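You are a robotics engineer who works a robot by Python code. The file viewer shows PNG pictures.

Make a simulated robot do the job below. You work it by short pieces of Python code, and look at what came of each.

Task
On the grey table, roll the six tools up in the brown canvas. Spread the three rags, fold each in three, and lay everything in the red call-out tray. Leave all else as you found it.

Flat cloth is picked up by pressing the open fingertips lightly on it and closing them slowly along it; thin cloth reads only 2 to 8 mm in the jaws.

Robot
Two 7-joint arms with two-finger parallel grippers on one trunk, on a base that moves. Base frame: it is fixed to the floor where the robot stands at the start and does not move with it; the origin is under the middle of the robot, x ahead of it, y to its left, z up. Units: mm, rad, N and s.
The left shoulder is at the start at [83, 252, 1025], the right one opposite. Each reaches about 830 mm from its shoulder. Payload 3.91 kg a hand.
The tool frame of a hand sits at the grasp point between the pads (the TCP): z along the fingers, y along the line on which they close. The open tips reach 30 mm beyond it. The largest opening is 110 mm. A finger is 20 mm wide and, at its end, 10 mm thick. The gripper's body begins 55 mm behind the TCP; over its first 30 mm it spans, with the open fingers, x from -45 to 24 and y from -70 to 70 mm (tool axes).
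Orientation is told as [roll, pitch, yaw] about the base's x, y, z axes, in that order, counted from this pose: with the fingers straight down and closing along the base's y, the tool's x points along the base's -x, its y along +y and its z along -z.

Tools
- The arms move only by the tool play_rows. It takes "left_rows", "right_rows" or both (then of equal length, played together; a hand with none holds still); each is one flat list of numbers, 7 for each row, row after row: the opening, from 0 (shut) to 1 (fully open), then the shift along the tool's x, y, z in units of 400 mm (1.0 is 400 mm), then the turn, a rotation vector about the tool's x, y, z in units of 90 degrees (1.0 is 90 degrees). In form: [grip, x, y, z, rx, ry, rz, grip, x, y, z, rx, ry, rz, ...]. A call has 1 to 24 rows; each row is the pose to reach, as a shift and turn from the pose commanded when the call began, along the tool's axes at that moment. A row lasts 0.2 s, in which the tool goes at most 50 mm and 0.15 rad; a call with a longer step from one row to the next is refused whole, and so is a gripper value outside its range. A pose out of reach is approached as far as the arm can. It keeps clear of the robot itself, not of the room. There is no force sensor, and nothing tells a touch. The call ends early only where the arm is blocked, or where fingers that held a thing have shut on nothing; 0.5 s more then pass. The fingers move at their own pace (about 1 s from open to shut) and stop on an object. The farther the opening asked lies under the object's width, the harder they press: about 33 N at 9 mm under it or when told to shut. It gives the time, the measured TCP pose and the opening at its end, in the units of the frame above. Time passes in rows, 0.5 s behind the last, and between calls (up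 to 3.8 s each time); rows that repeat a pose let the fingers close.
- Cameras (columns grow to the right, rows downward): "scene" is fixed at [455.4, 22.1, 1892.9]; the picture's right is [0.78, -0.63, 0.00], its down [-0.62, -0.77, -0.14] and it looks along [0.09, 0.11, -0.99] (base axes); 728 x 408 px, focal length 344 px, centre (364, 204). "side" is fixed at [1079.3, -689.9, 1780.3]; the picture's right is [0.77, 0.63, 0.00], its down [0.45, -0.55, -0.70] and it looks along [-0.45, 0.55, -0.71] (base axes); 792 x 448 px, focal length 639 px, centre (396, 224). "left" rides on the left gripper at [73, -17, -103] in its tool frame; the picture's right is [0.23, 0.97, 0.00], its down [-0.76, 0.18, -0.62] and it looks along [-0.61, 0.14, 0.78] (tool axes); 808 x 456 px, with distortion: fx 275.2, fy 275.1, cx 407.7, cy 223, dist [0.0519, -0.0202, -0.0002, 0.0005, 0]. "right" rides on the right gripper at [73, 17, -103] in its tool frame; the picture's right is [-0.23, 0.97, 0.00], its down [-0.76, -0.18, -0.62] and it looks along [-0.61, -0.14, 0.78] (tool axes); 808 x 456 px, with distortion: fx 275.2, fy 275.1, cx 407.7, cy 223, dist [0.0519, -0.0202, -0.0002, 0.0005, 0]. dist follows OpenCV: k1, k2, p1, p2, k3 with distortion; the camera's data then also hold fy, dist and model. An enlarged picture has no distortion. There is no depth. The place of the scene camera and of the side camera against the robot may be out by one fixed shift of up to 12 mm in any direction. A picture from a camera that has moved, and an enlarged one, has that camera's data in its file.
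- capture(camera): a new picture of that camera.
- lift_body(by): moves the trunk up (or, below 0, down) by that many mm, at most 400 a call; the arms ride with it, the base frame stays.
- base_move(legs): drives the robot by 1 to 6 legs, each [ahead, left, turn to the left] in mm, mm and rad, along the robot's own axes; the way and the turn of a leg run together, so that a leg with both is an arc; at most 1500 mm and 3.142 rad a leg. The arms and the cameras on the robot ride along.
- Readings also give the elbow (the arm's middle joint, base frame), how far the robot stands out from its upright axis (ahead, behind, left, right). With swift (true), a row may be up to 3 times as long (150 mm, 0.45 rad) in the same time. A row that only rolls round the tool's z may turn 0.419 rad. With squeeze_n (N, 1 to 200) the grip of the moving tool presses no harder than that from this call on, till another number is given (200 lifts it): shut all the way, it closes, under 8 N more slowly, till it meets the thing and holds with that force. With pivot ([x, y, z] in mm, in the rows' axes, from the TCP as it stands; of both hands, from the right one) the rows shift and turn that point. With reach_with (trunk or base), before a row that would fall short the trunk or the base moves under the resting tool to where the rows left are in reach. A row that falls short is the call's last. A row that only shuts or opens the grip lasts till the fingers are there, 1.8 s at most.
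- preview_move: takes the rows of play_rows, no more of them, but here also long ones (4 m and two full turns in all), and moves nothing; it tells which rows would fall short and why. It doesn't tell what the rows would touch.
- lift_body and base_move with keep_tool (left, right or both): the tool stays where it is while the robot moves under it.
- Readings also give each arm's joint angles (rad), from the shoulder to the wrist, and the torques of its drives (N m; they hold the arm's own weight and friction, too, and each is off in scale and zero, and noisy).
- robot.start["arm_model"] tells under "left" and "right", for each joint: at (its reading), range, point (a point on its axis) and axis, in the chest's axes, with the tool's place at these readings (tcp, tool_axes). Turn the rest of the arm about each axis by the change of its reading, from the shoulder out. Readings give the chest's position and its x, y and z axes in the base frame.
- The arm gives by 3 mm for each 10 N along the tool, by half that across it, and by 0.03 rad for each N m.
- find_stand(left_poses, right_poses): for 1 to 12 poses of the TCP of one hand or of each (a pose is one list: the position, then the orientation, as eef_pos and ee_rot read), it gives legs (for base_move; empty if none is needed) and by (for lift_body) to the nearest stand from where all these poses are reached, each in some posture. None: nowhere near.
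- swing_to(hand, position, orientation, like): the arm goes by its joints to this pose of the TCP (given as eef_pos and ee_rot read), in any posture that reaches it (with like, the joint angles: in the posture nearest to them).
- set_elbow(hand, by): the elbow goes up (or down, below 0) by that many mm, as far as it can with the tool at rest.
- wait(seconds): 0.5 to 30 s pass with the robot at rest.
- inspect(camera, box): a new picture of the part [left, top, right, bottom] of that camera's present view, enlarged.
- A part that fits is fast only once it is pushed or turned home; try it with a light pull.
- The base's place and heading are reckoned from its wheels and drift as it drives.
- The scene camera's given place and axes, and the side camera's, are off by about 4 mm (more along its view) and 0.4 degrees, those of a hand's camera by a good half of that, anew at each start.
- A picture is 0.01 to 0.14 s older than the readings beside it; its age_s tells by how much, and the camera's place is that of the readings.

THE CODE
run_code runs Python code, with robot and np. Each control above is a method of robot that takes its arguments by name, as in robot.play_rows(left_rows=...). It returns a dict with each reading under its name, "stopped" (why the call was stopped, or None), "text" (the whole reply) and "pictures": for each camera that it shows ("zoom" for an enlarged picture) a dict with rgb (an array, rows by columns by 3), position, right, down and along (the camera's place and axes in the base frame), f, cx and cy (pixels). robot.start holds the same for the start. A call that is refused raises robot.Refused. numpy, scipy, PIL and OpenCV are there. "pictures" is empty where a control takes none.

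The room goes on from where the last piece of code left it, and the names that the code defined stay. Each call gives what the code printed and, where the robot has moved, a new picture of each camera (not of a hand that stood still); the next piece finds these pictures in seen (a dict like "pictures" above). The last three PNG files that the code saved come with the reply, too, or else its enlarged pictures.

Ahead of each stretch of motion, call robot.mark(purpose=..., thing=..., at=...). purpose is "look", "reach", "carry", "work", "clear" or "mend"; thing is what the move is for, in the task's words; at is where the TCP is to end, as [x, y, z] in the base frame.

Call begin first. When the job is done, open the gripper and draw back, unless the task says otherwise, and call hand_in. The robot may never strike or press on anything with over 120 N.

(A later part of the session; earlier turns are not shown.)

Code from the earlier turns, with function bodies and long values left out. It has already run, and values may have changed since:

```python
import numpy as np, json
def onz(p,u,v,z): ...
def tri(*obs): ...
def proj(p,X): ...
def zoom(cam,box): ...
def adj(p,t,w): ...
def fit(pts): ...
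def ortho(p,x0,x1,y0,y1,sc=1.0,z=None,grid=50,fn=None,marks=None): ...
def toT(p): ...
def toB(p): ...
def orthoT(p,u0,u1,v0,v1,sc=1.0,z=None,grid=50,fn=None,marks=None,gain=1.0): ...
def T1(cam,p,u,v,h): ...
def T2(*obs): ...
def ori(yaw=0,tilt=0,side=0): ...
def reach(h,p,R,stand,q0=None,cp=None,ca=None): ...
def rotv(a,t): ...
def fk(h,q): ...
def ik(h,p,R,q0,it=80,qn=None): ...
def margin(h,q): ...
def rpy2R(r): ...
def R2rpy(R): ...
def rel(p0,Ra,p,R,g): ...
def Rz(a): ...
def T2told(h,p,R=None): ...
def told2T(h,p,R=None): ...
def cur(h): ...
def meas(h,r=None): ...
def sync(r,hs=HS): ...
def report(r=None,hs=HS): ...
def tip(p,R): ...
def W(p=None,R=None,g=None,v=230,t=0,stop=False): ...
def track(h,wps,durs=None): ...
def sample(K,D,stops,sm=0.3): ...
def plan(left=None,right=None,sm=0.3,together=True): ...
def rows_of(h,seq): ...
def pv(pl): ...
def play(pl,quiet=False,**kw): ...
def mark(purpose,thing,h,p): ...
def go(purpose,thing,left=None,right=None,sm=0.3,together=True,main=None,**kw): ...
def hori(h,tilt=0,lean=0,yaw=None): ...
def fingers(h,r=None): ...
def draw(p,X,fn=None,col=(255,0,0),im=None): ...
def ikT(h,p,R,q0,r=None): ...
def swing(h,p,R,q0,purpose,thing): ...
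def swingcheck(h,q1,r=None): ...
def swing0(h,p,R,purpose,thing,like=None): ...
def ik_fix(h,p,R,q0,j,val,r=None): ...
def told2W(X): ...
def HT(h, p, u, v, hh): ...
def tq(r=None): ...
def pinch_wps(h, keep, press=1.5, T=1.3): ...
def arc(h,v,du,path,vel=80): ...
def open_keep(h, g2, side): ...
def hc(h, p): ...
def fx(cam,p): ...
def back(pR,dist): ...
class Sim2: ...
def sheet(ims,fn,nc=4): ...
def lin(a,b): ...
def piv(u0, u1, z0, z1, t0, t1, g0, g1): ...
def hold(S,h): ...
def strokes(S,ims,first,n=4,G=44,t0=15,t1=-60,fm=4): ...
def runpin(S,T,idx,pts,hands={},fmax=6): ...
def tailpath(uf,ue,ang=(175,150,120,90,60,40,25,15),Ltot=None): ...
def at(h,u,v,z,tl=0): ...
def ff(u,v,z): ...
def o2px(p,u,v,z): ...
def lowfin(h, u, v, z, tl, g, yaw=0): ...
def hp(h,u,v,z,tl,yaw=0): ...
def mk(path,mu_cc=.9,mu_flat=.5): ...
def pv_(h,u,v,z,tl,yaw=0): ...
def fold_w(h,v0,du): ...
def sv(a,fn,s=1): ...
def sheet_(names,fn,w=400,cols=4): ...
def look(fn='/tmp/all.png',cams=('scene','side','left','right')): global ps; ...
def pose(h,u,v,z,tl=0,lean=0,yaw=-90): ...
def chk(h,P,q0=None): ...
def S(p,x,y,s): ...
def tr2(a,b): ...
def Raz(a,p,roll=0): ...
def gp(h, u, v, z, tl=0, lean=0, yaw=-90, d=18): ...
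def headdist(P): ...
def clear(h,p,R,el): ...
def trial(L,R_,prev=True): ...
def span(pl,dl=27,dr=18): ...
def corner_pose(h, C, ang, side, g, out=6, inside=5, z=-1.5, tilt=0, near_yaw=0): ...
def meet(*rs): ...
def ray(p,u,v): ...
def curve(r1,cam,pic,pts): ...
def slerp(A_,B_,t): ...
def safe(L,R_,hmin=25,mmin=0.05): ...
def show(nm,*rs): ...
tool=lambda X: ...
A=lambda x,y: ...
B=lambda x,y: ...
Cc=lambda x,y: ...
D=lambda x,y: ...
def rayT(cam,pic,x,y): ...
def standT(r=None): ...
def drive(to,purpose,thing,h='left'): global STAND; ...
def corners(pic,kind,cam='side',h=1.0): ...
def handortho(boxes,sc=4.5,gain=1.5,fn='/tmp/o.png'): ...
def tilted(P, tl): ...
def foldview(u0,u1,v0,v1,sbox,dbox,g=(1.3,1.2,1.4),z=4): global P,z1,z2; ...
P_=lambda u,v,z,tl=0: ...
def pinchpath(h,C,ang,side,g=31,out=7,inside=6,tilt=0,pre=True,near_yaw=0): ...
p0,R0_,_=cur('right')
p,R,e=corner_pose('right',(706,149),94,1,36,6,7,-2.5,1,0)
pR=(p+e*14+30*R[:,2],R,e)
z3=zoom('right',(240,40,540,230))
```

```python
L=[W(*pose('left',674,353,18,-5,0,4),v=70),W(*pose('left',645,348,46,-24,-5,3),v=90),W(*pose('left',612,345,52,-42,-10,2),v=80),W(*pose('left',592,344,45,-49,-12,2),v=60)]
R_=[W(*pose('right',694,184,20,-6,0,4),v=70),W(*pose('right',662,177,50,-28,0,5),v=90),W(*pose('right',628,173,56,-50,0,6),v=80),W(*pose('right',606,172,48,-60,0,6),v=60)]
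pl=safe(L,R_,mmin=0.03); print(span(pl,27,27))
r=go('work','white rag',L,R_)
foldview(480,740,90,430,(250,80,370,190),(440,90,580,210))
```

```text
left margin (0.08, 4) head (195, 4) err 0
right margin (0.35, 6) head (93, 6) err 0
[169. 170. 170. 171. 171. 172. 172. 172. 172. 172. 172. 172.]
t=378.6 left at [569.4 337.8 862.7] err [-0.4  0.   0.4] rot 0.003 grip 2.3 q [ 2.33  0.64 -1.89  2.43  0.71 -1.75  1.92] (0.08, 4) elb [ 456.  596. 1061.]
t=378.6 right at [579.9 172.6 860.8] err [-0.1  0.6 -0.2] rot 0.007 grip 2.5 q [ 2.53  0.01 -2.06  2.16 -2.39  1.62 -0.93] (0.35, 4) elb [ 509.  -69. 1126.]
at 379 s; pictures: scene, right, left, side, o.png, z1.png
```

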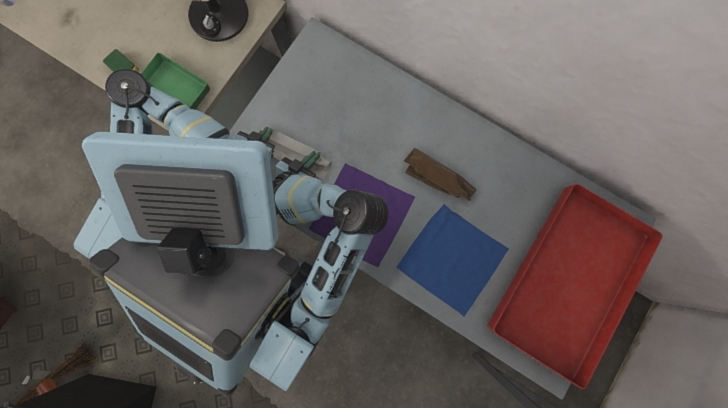

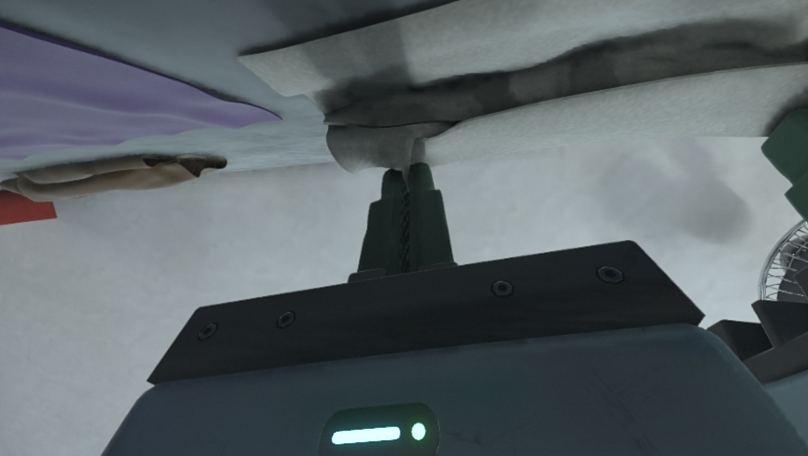

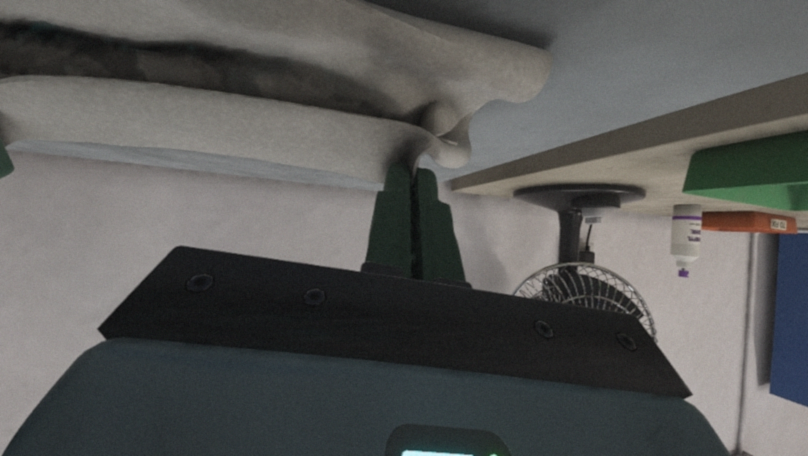

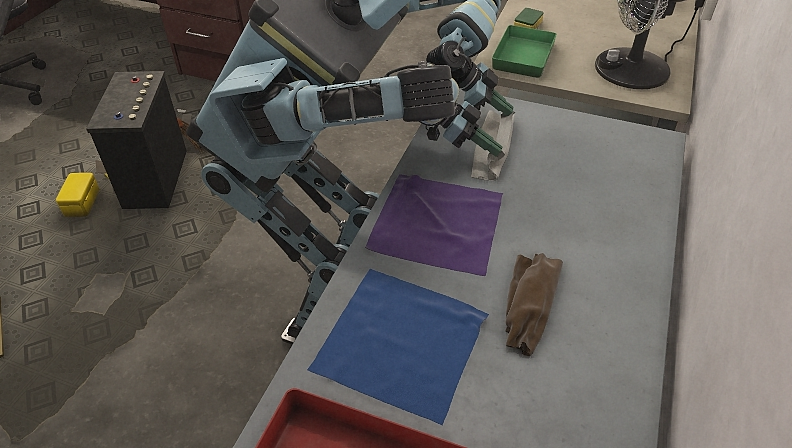

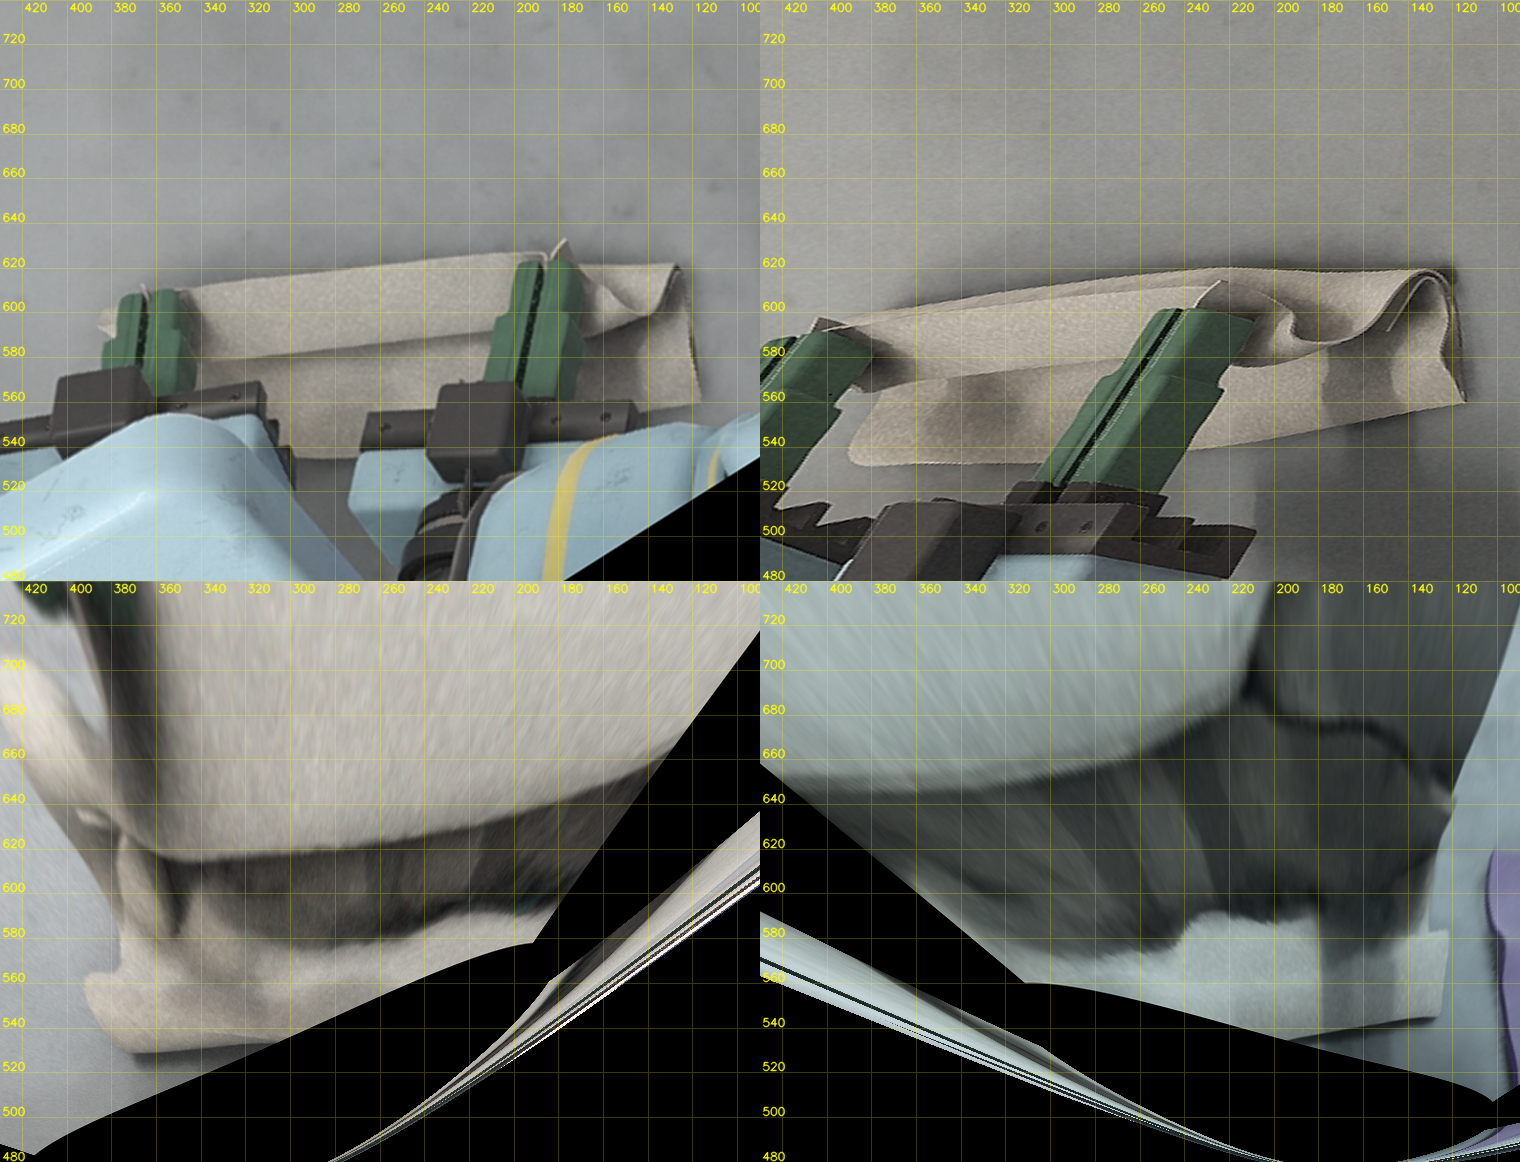

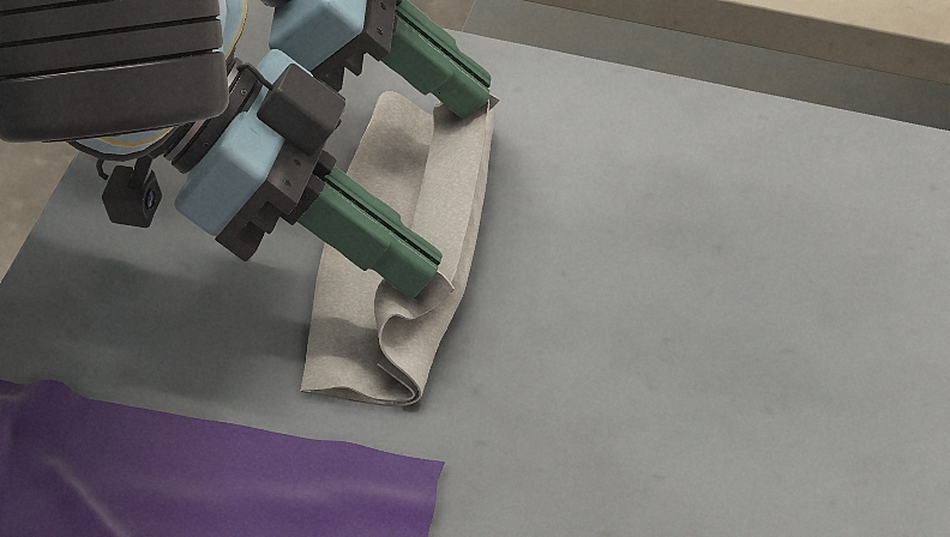

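```python
L=[W(*pose('left',607,344,47,-54,-10,2),v=40)]
R_=[W(*pose('right',630,172,48,-62,0,6),v=40)]
pl=safe(L,R_,mmin=0.03); print(span(pl,27,27))
r=go('work','white rag',L,R_)
foldview(480,740,90,430,(250,80,370,190),(440,90,580,210))
```

```text
left margin (0.08, 4) head (197, 4) err 0
right margin (0.36, 6) head (94, 6) err 0
[172. 172. 173. 173. 173.]
t=379.9 left at [582.8 338.8 862.4] err [-0.3 -0.   0. ] rot 0.006 grip 2.3 q [ 2.33  0.66 -1.94  2.43  0.58 -1.7   1.93] (0.08, 4) elb [ 452.  603. 1059.]
t=379.9 right at [603.9 173.  860.4] err [0.4 1.  0.3] rot 0.005 grip 2.5 q [ 2.53  0.02 -2.09  2.1  -2.43  1.58 -0.96] (0.41, 4) elb [ 510.  -72. 1124.]
at 380 s; pictures: scene, right, left, side, o.png, z1.png
```

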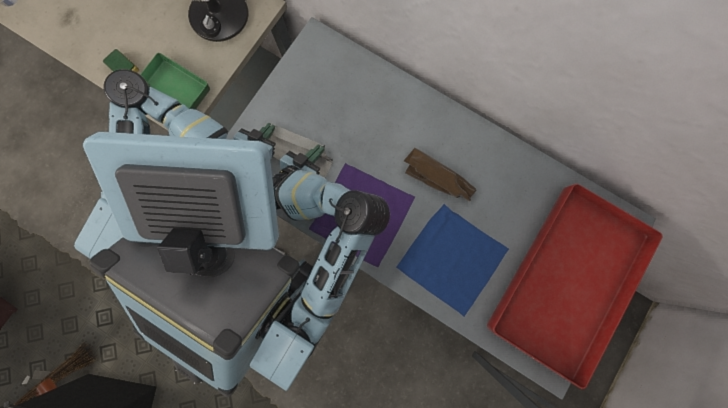

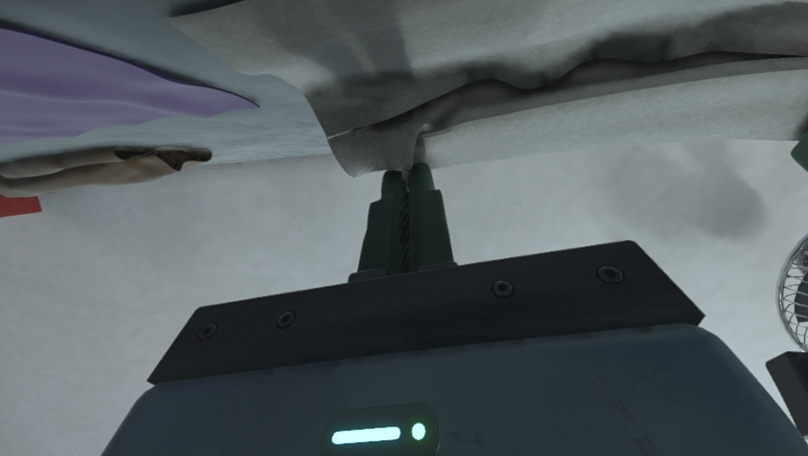

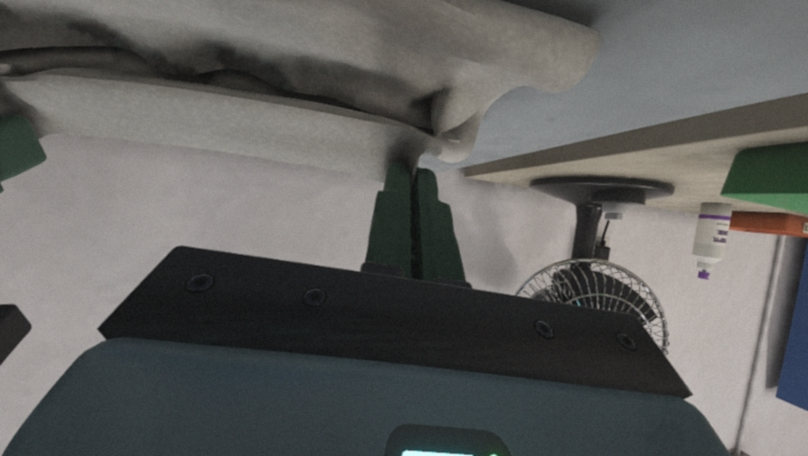

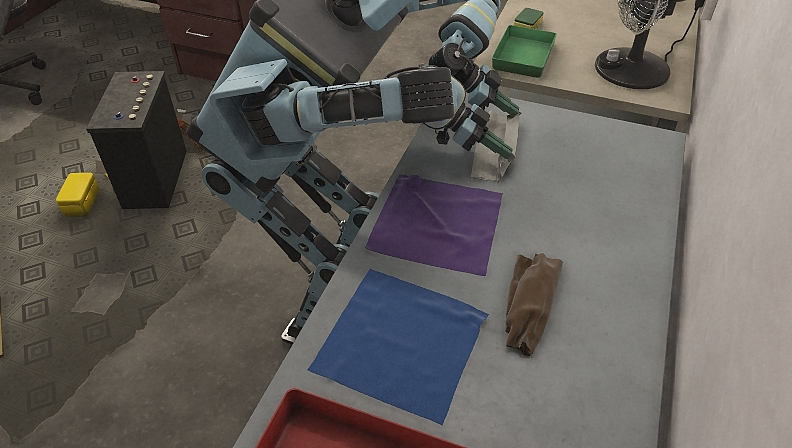

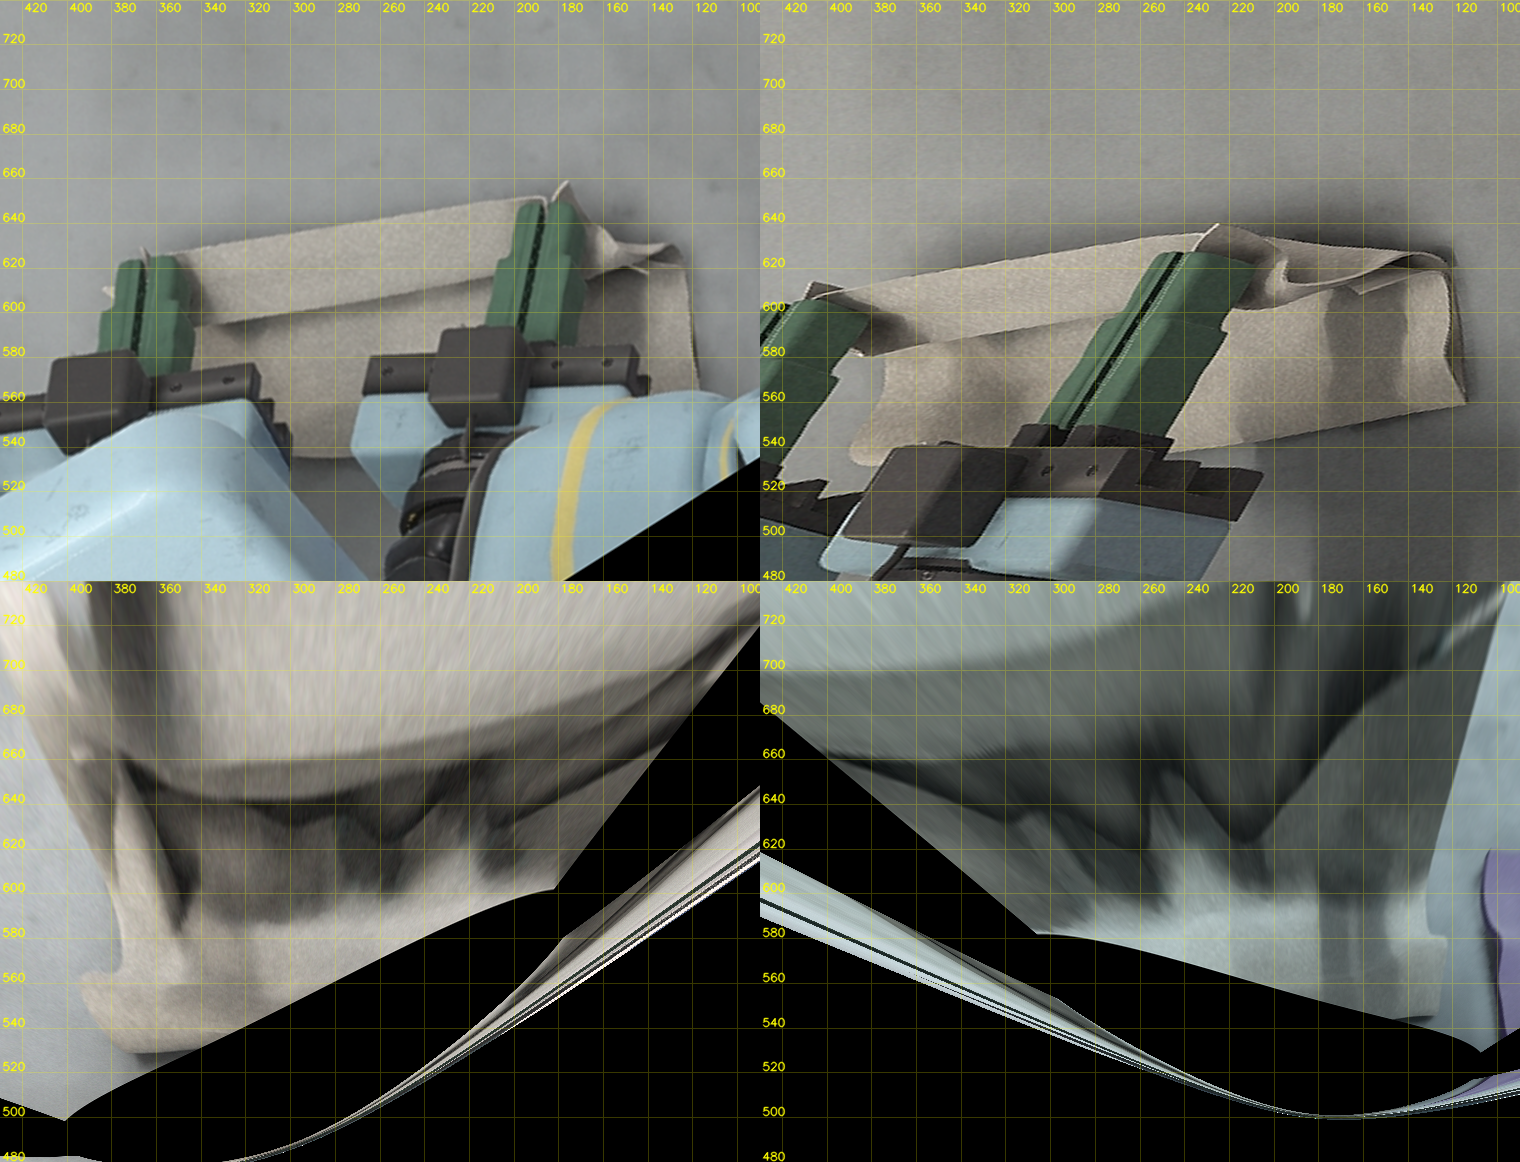

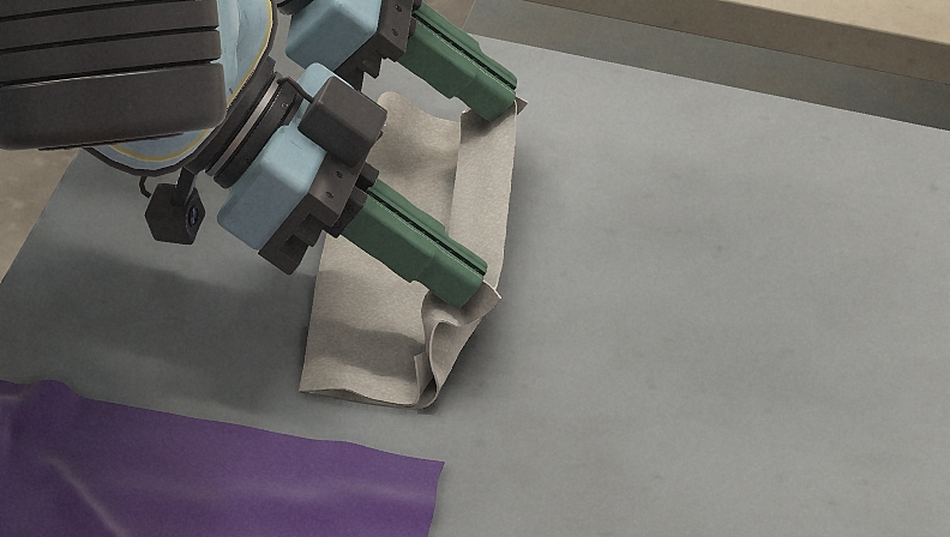

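```python
L=[W(*pose('left',598,344,46,-52,-11,2),g=0,v=45),W(*pose('left',594,344,47,-50,-11,2),g=24,t=0.6),W(*pose('left',578,345,64,-40,-10,2),g=24,v=70),W(*pose('left',572,350,85,-12,-4,0),g=24,v=120)]
R_=[W(*pose('right',614,172,47,-62,0,6),g=0,v=45),W(*pose('right',609,172,48,-61,0,6),g=24,t=0.6),W(*pose('right',590,172,64,-50,0,6),g=24,v=70),W(*pose('right',585,165,85,-15,0,3),g=24,v=120)]
pl=safe(L,R_,mmin=0.03)
r=go('clear','white rag',L,R_)
foldview(480,740,90,430,(250,80,370,190),(440,90,580,210))
```

```text
left margin (0.07, 4) head (161, 4) err 0
right margin (0.35, 4) head (82, 5) err 0
t=383.0 left at [565.8 348.5 911.9] err [-0.   0.6 -0.4] rot 0.002 grip 24.3 q [ 2.45  0.76 -1.66  2.13  1.57 -1.57  1.35] (0.38, 4) elb [ 426.  627. 1095.]
t=383.0 right at [577.6 165.5 911.6] err [ 0.4  0.5 -0.4] rot 0.002 grip 23.8 q [ 2.51  0.24 -1.71  1.85 -1.52  1.44 -1.57] (0.45, 1) elb [ 506. -141. 1130.]
at 383 s; pictures: scene, right, left, side, o.png, z1.png
```

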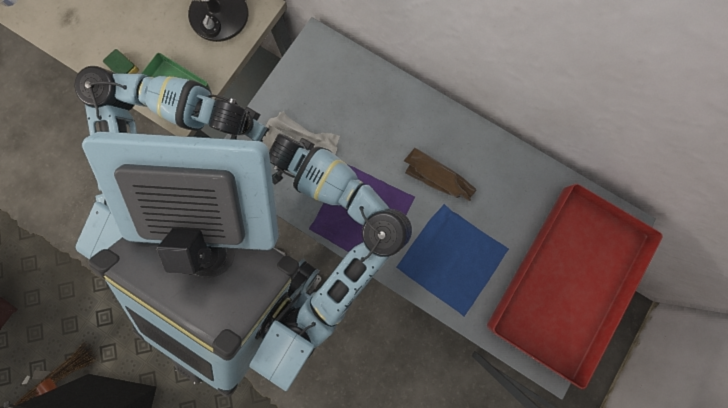

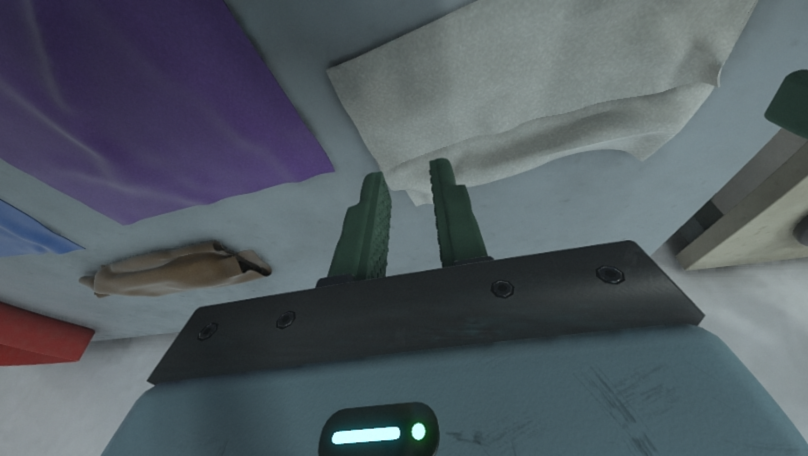

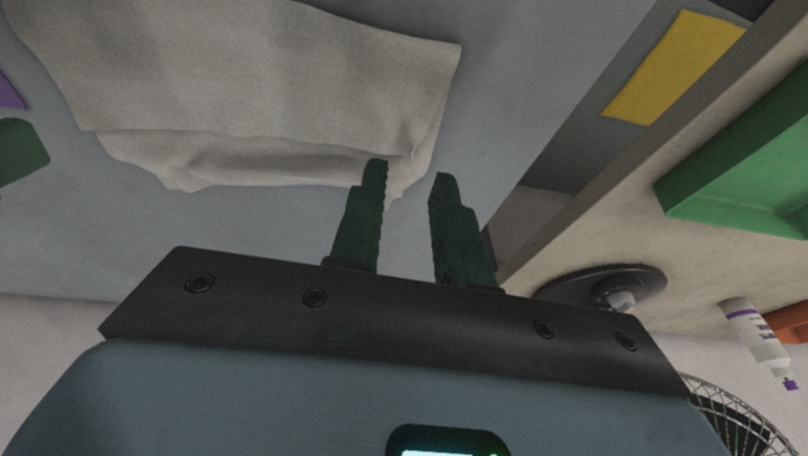

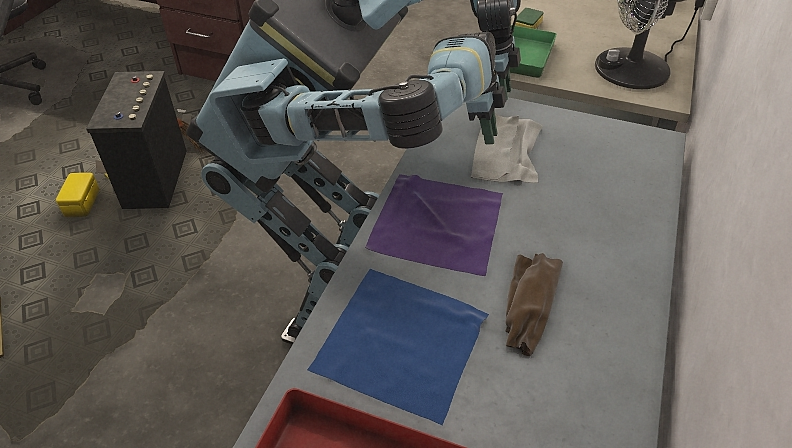

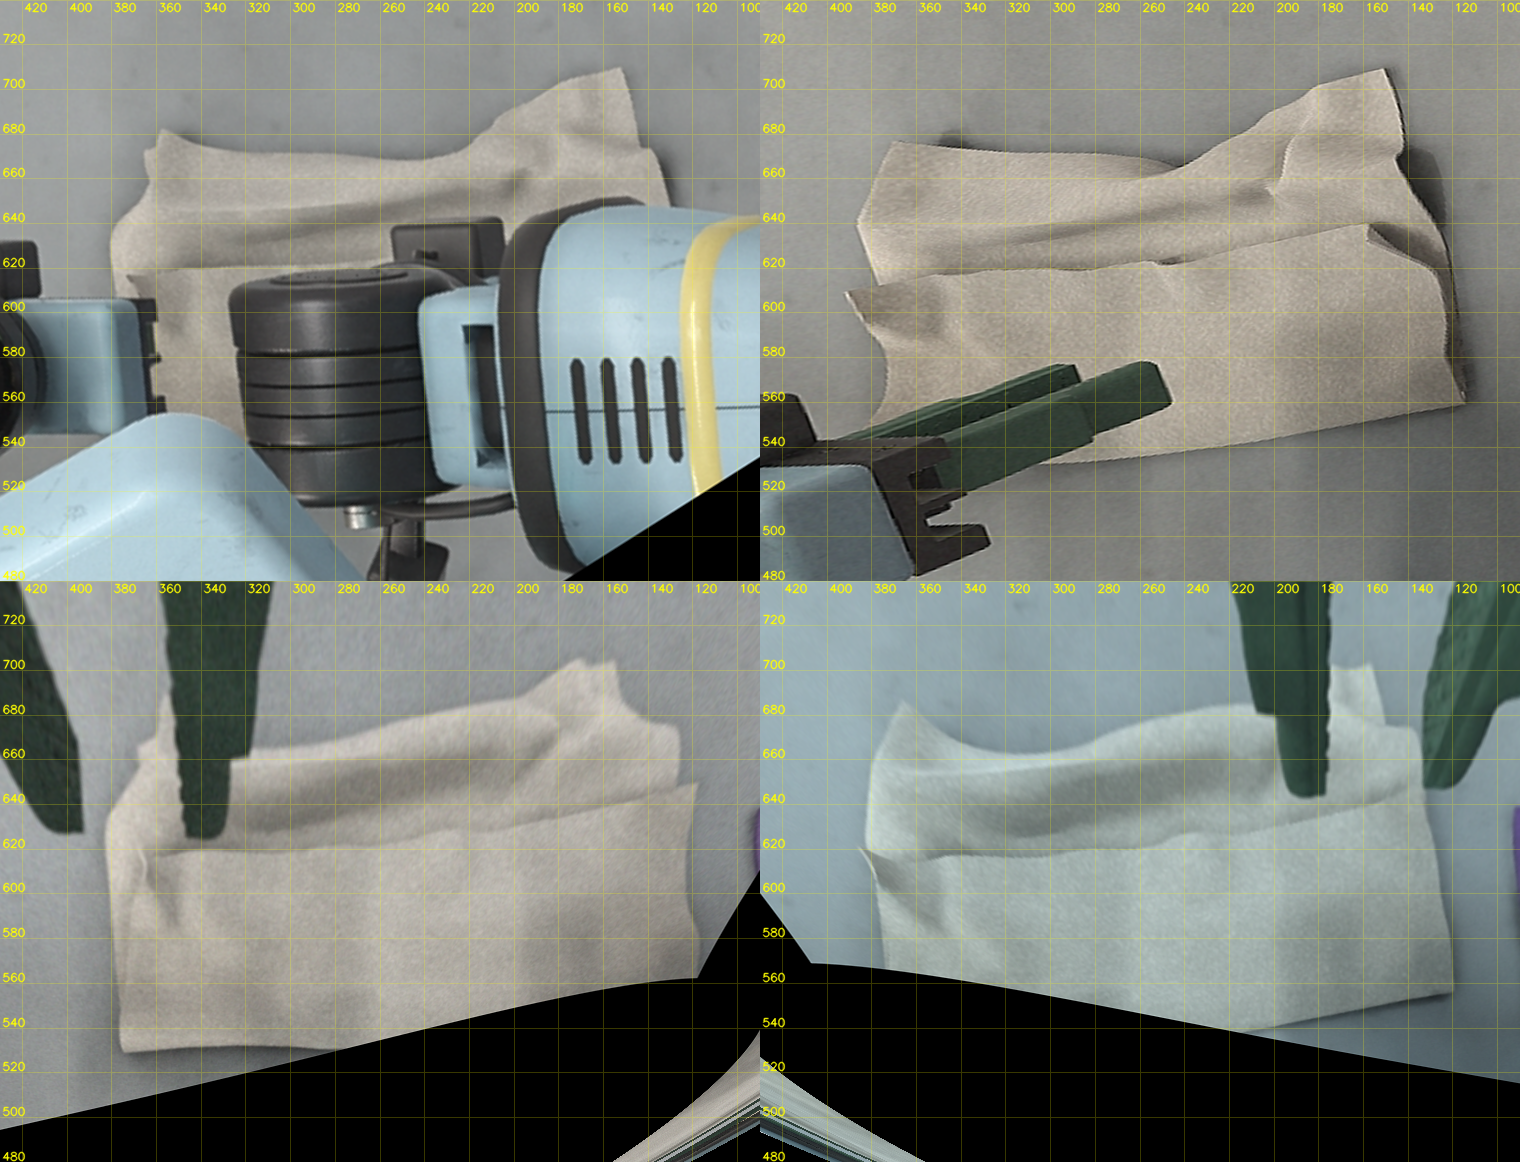

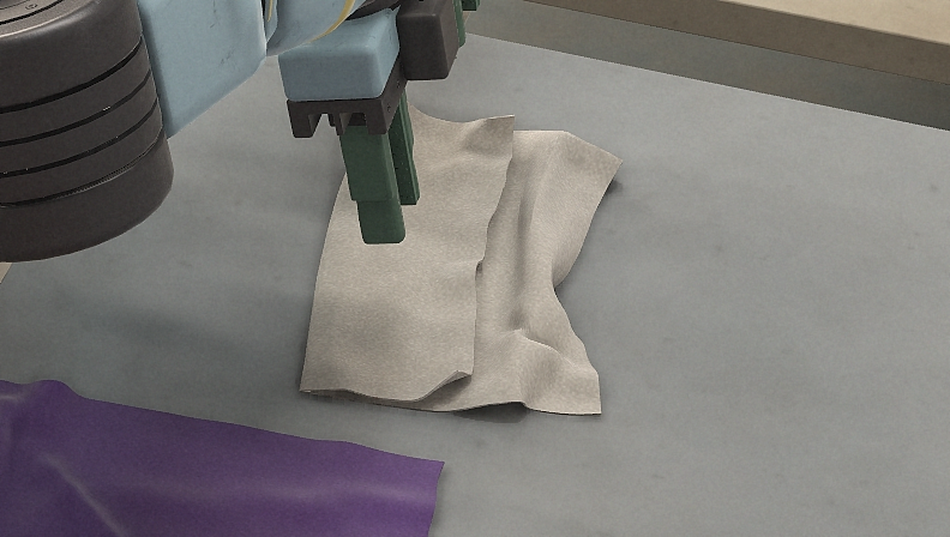

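```python
z1=zoom('side',(465,110,565,190)); z2=zoom('scene',(262,105,352,165))
sv(np.clip(z1['rgb']*1.3,0,255),'/tmp/z1.png',1.8); sv(np.clip(z2['rgb']*1.4,0,255),'/tmp/z2.png',1.8)
z3=zoom('left',(20,0,480,240)); z4=zoom('right',(310,0,770,240))
sv(np.vstack([np.clip(z3['rgb']*1.6,0,255),np.clip(z4['rgb']*1.5,0,255)]),'/tmp/z3.png',1.4)
```

```text
at 383 s; pictures: z1.png, z2.png, z3.png
```

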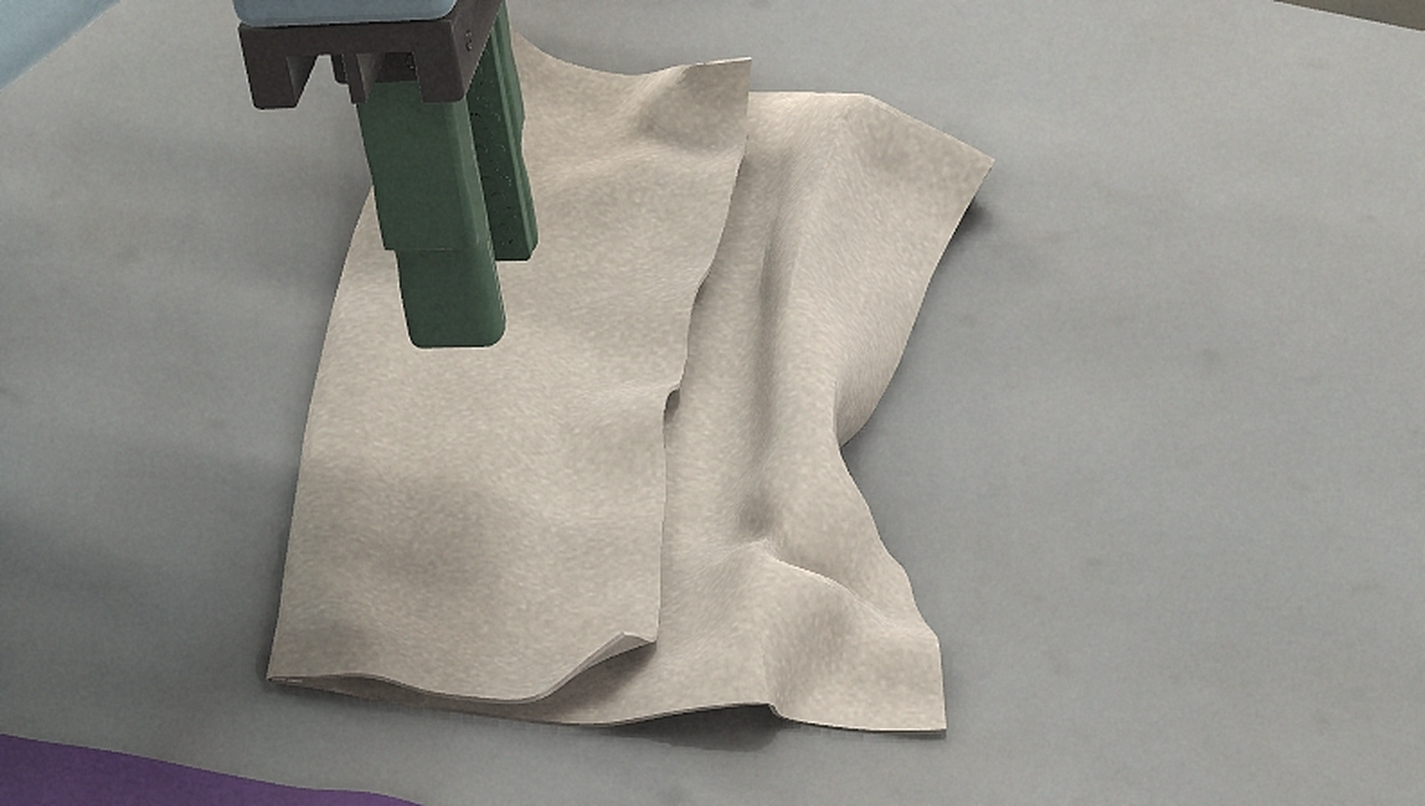

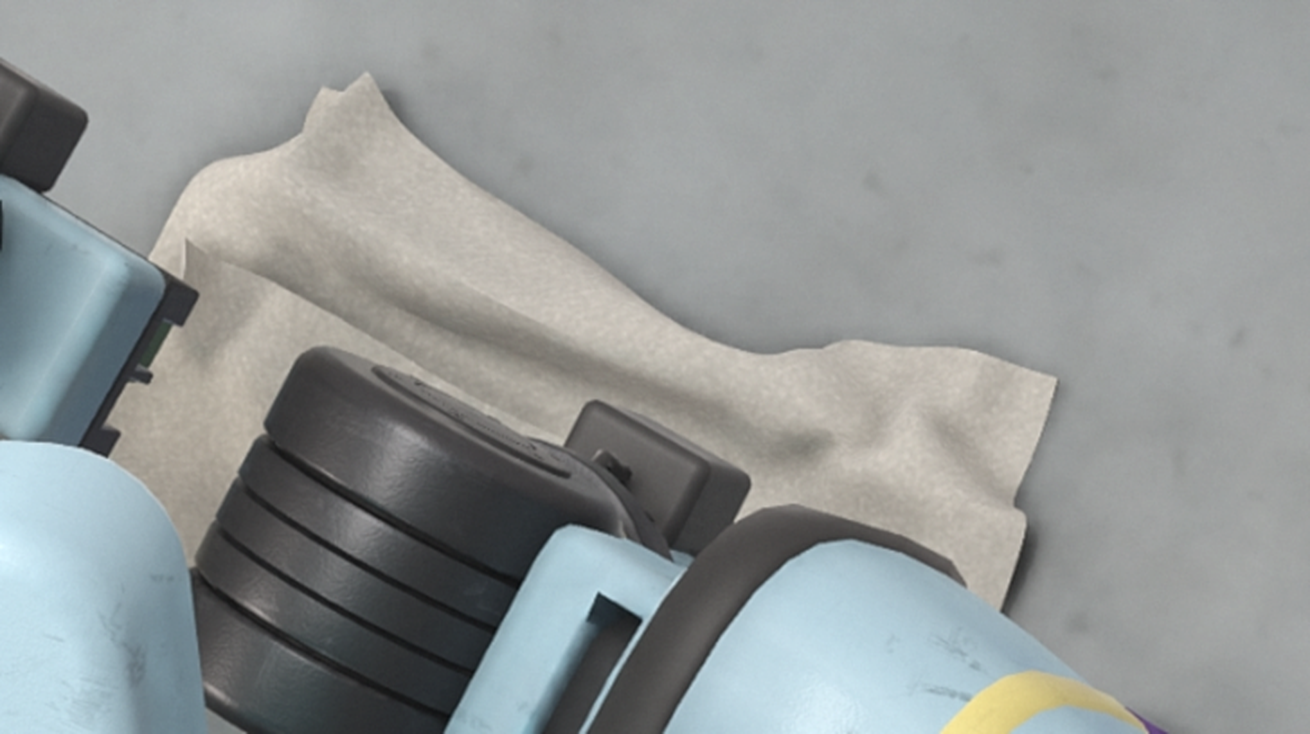

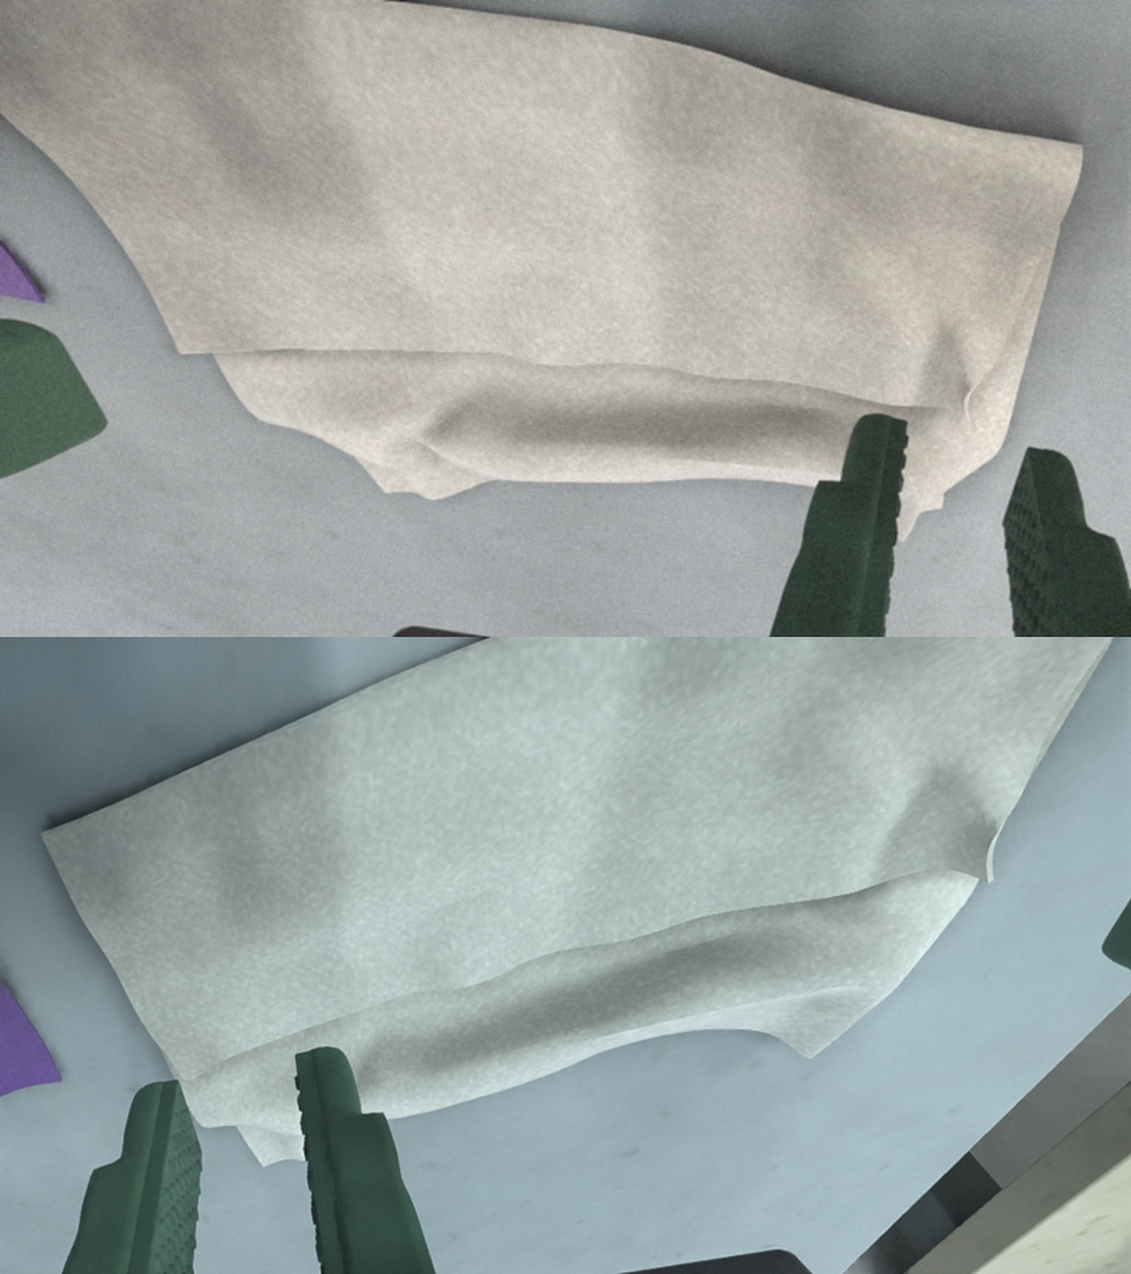

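```python
for nm,a,b in [('FL tip',(993,160),(367,72)),('FR',(945,733),(1057,380)),('FR ridge',(938,637),(975,348)),('flapL',(750,58),(187,240)),('Rbump',(772,706),(1024,515))]:
    show(nm,rayT('side',z1,a[0]/1.8,a[1]/1.8),rayT('scene',z2,b[0]/1.8,b[1]/1.8))
print(T1('scene',z2,323/1.8,88/1.8,3),T1('scene',z2,323/1.8,88/1.8,10))
show('FLtip hand',rayT('right',z4,812/1.4,(1057-638)/1.4),rayT('side',z1,993/1.8,160/1.8))
show('FLtip lhand',rayT('left',z3,905/1.4,540/1.4),rayT('side',z1,993/1.8,160/1.8))
show('FLcorner lhand',rayT('left',z3,943/1.4,507/1.4),rayT('scene',z2,323/1.8,88/1.8))
```

```text
FL tip [679. 351.  18.] 0.4
FR [710. 152.   2.] 0.2
FR ridge [703. 172.  12.] 0.5
flapL [613. 362.  24.] 0.0
Rbump [672. 137.  11.] 0.0
[672.36 365.06 801.  ] [670.81 361.92 808.  ]
FLtip hand [678. 359.  12.] 0.7
FLtip lhand [678. 356.  14.] 0.6
FLcorner lhand [675. 370.  -4.] 1.6
at 383 s; pictures: none, as the robot has not moved
```

```python
L=[W(*pose('left',660,354,48,0,0,3),g=38,v=160),W(*pose('left',671,354,22,1,0,3),g=38,v=90),W(*pose('left',671,354,-1,1,0,3),g=38,v=50,stop=True),W(*pose('left',671,350,-1.2,1,0,3),g=0,t=1.3,stop=True)]
R_=[W(*pose('right',684,169,48,0,0,12),g=33,v=160),W(*pose('right',696,170,22,1,0,14),g=33,v=90),W(*pose('right',696,170,-2.3,1,0,14),g=33,v=50,stop=True),W(*pose('right',695,174,-2.6,1,0,14),g=0,t=1.3,stop=True)]
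pl=safe(L,R_)
r=go('mend','white rag',L,R_,squeeze_n=30)
foldview(480,740,90,430,(250,80,370,190),(440,90,580,210))
```

```text
left margin (0.42, 6) head (173, 4) err 0
right margin (0.46, 2) head (93, 5) err 0
t=397.5 left at [671.5 350.5 828.8] err [-0.1  0.5  2. ] rot 0.004 grip 2.3 q [ 2.23  0.59 -1.7   1.54  1.64 -1.5   0.98] (0.51, 6) elb [ 469.  579. 1043.]
t=397.5 right at [696.  174.  827.1] err [0.5 0.  1.7] rot 0.004 grip 1.7 q [ 2.25  0.05 -1.74  1.12 -1.41  1.47 -2.32] (0.46, 2) elb [ 525.  -79. 1047.]
at 398 s; pictures: scene, right, left, side, o.png, z1.png
```

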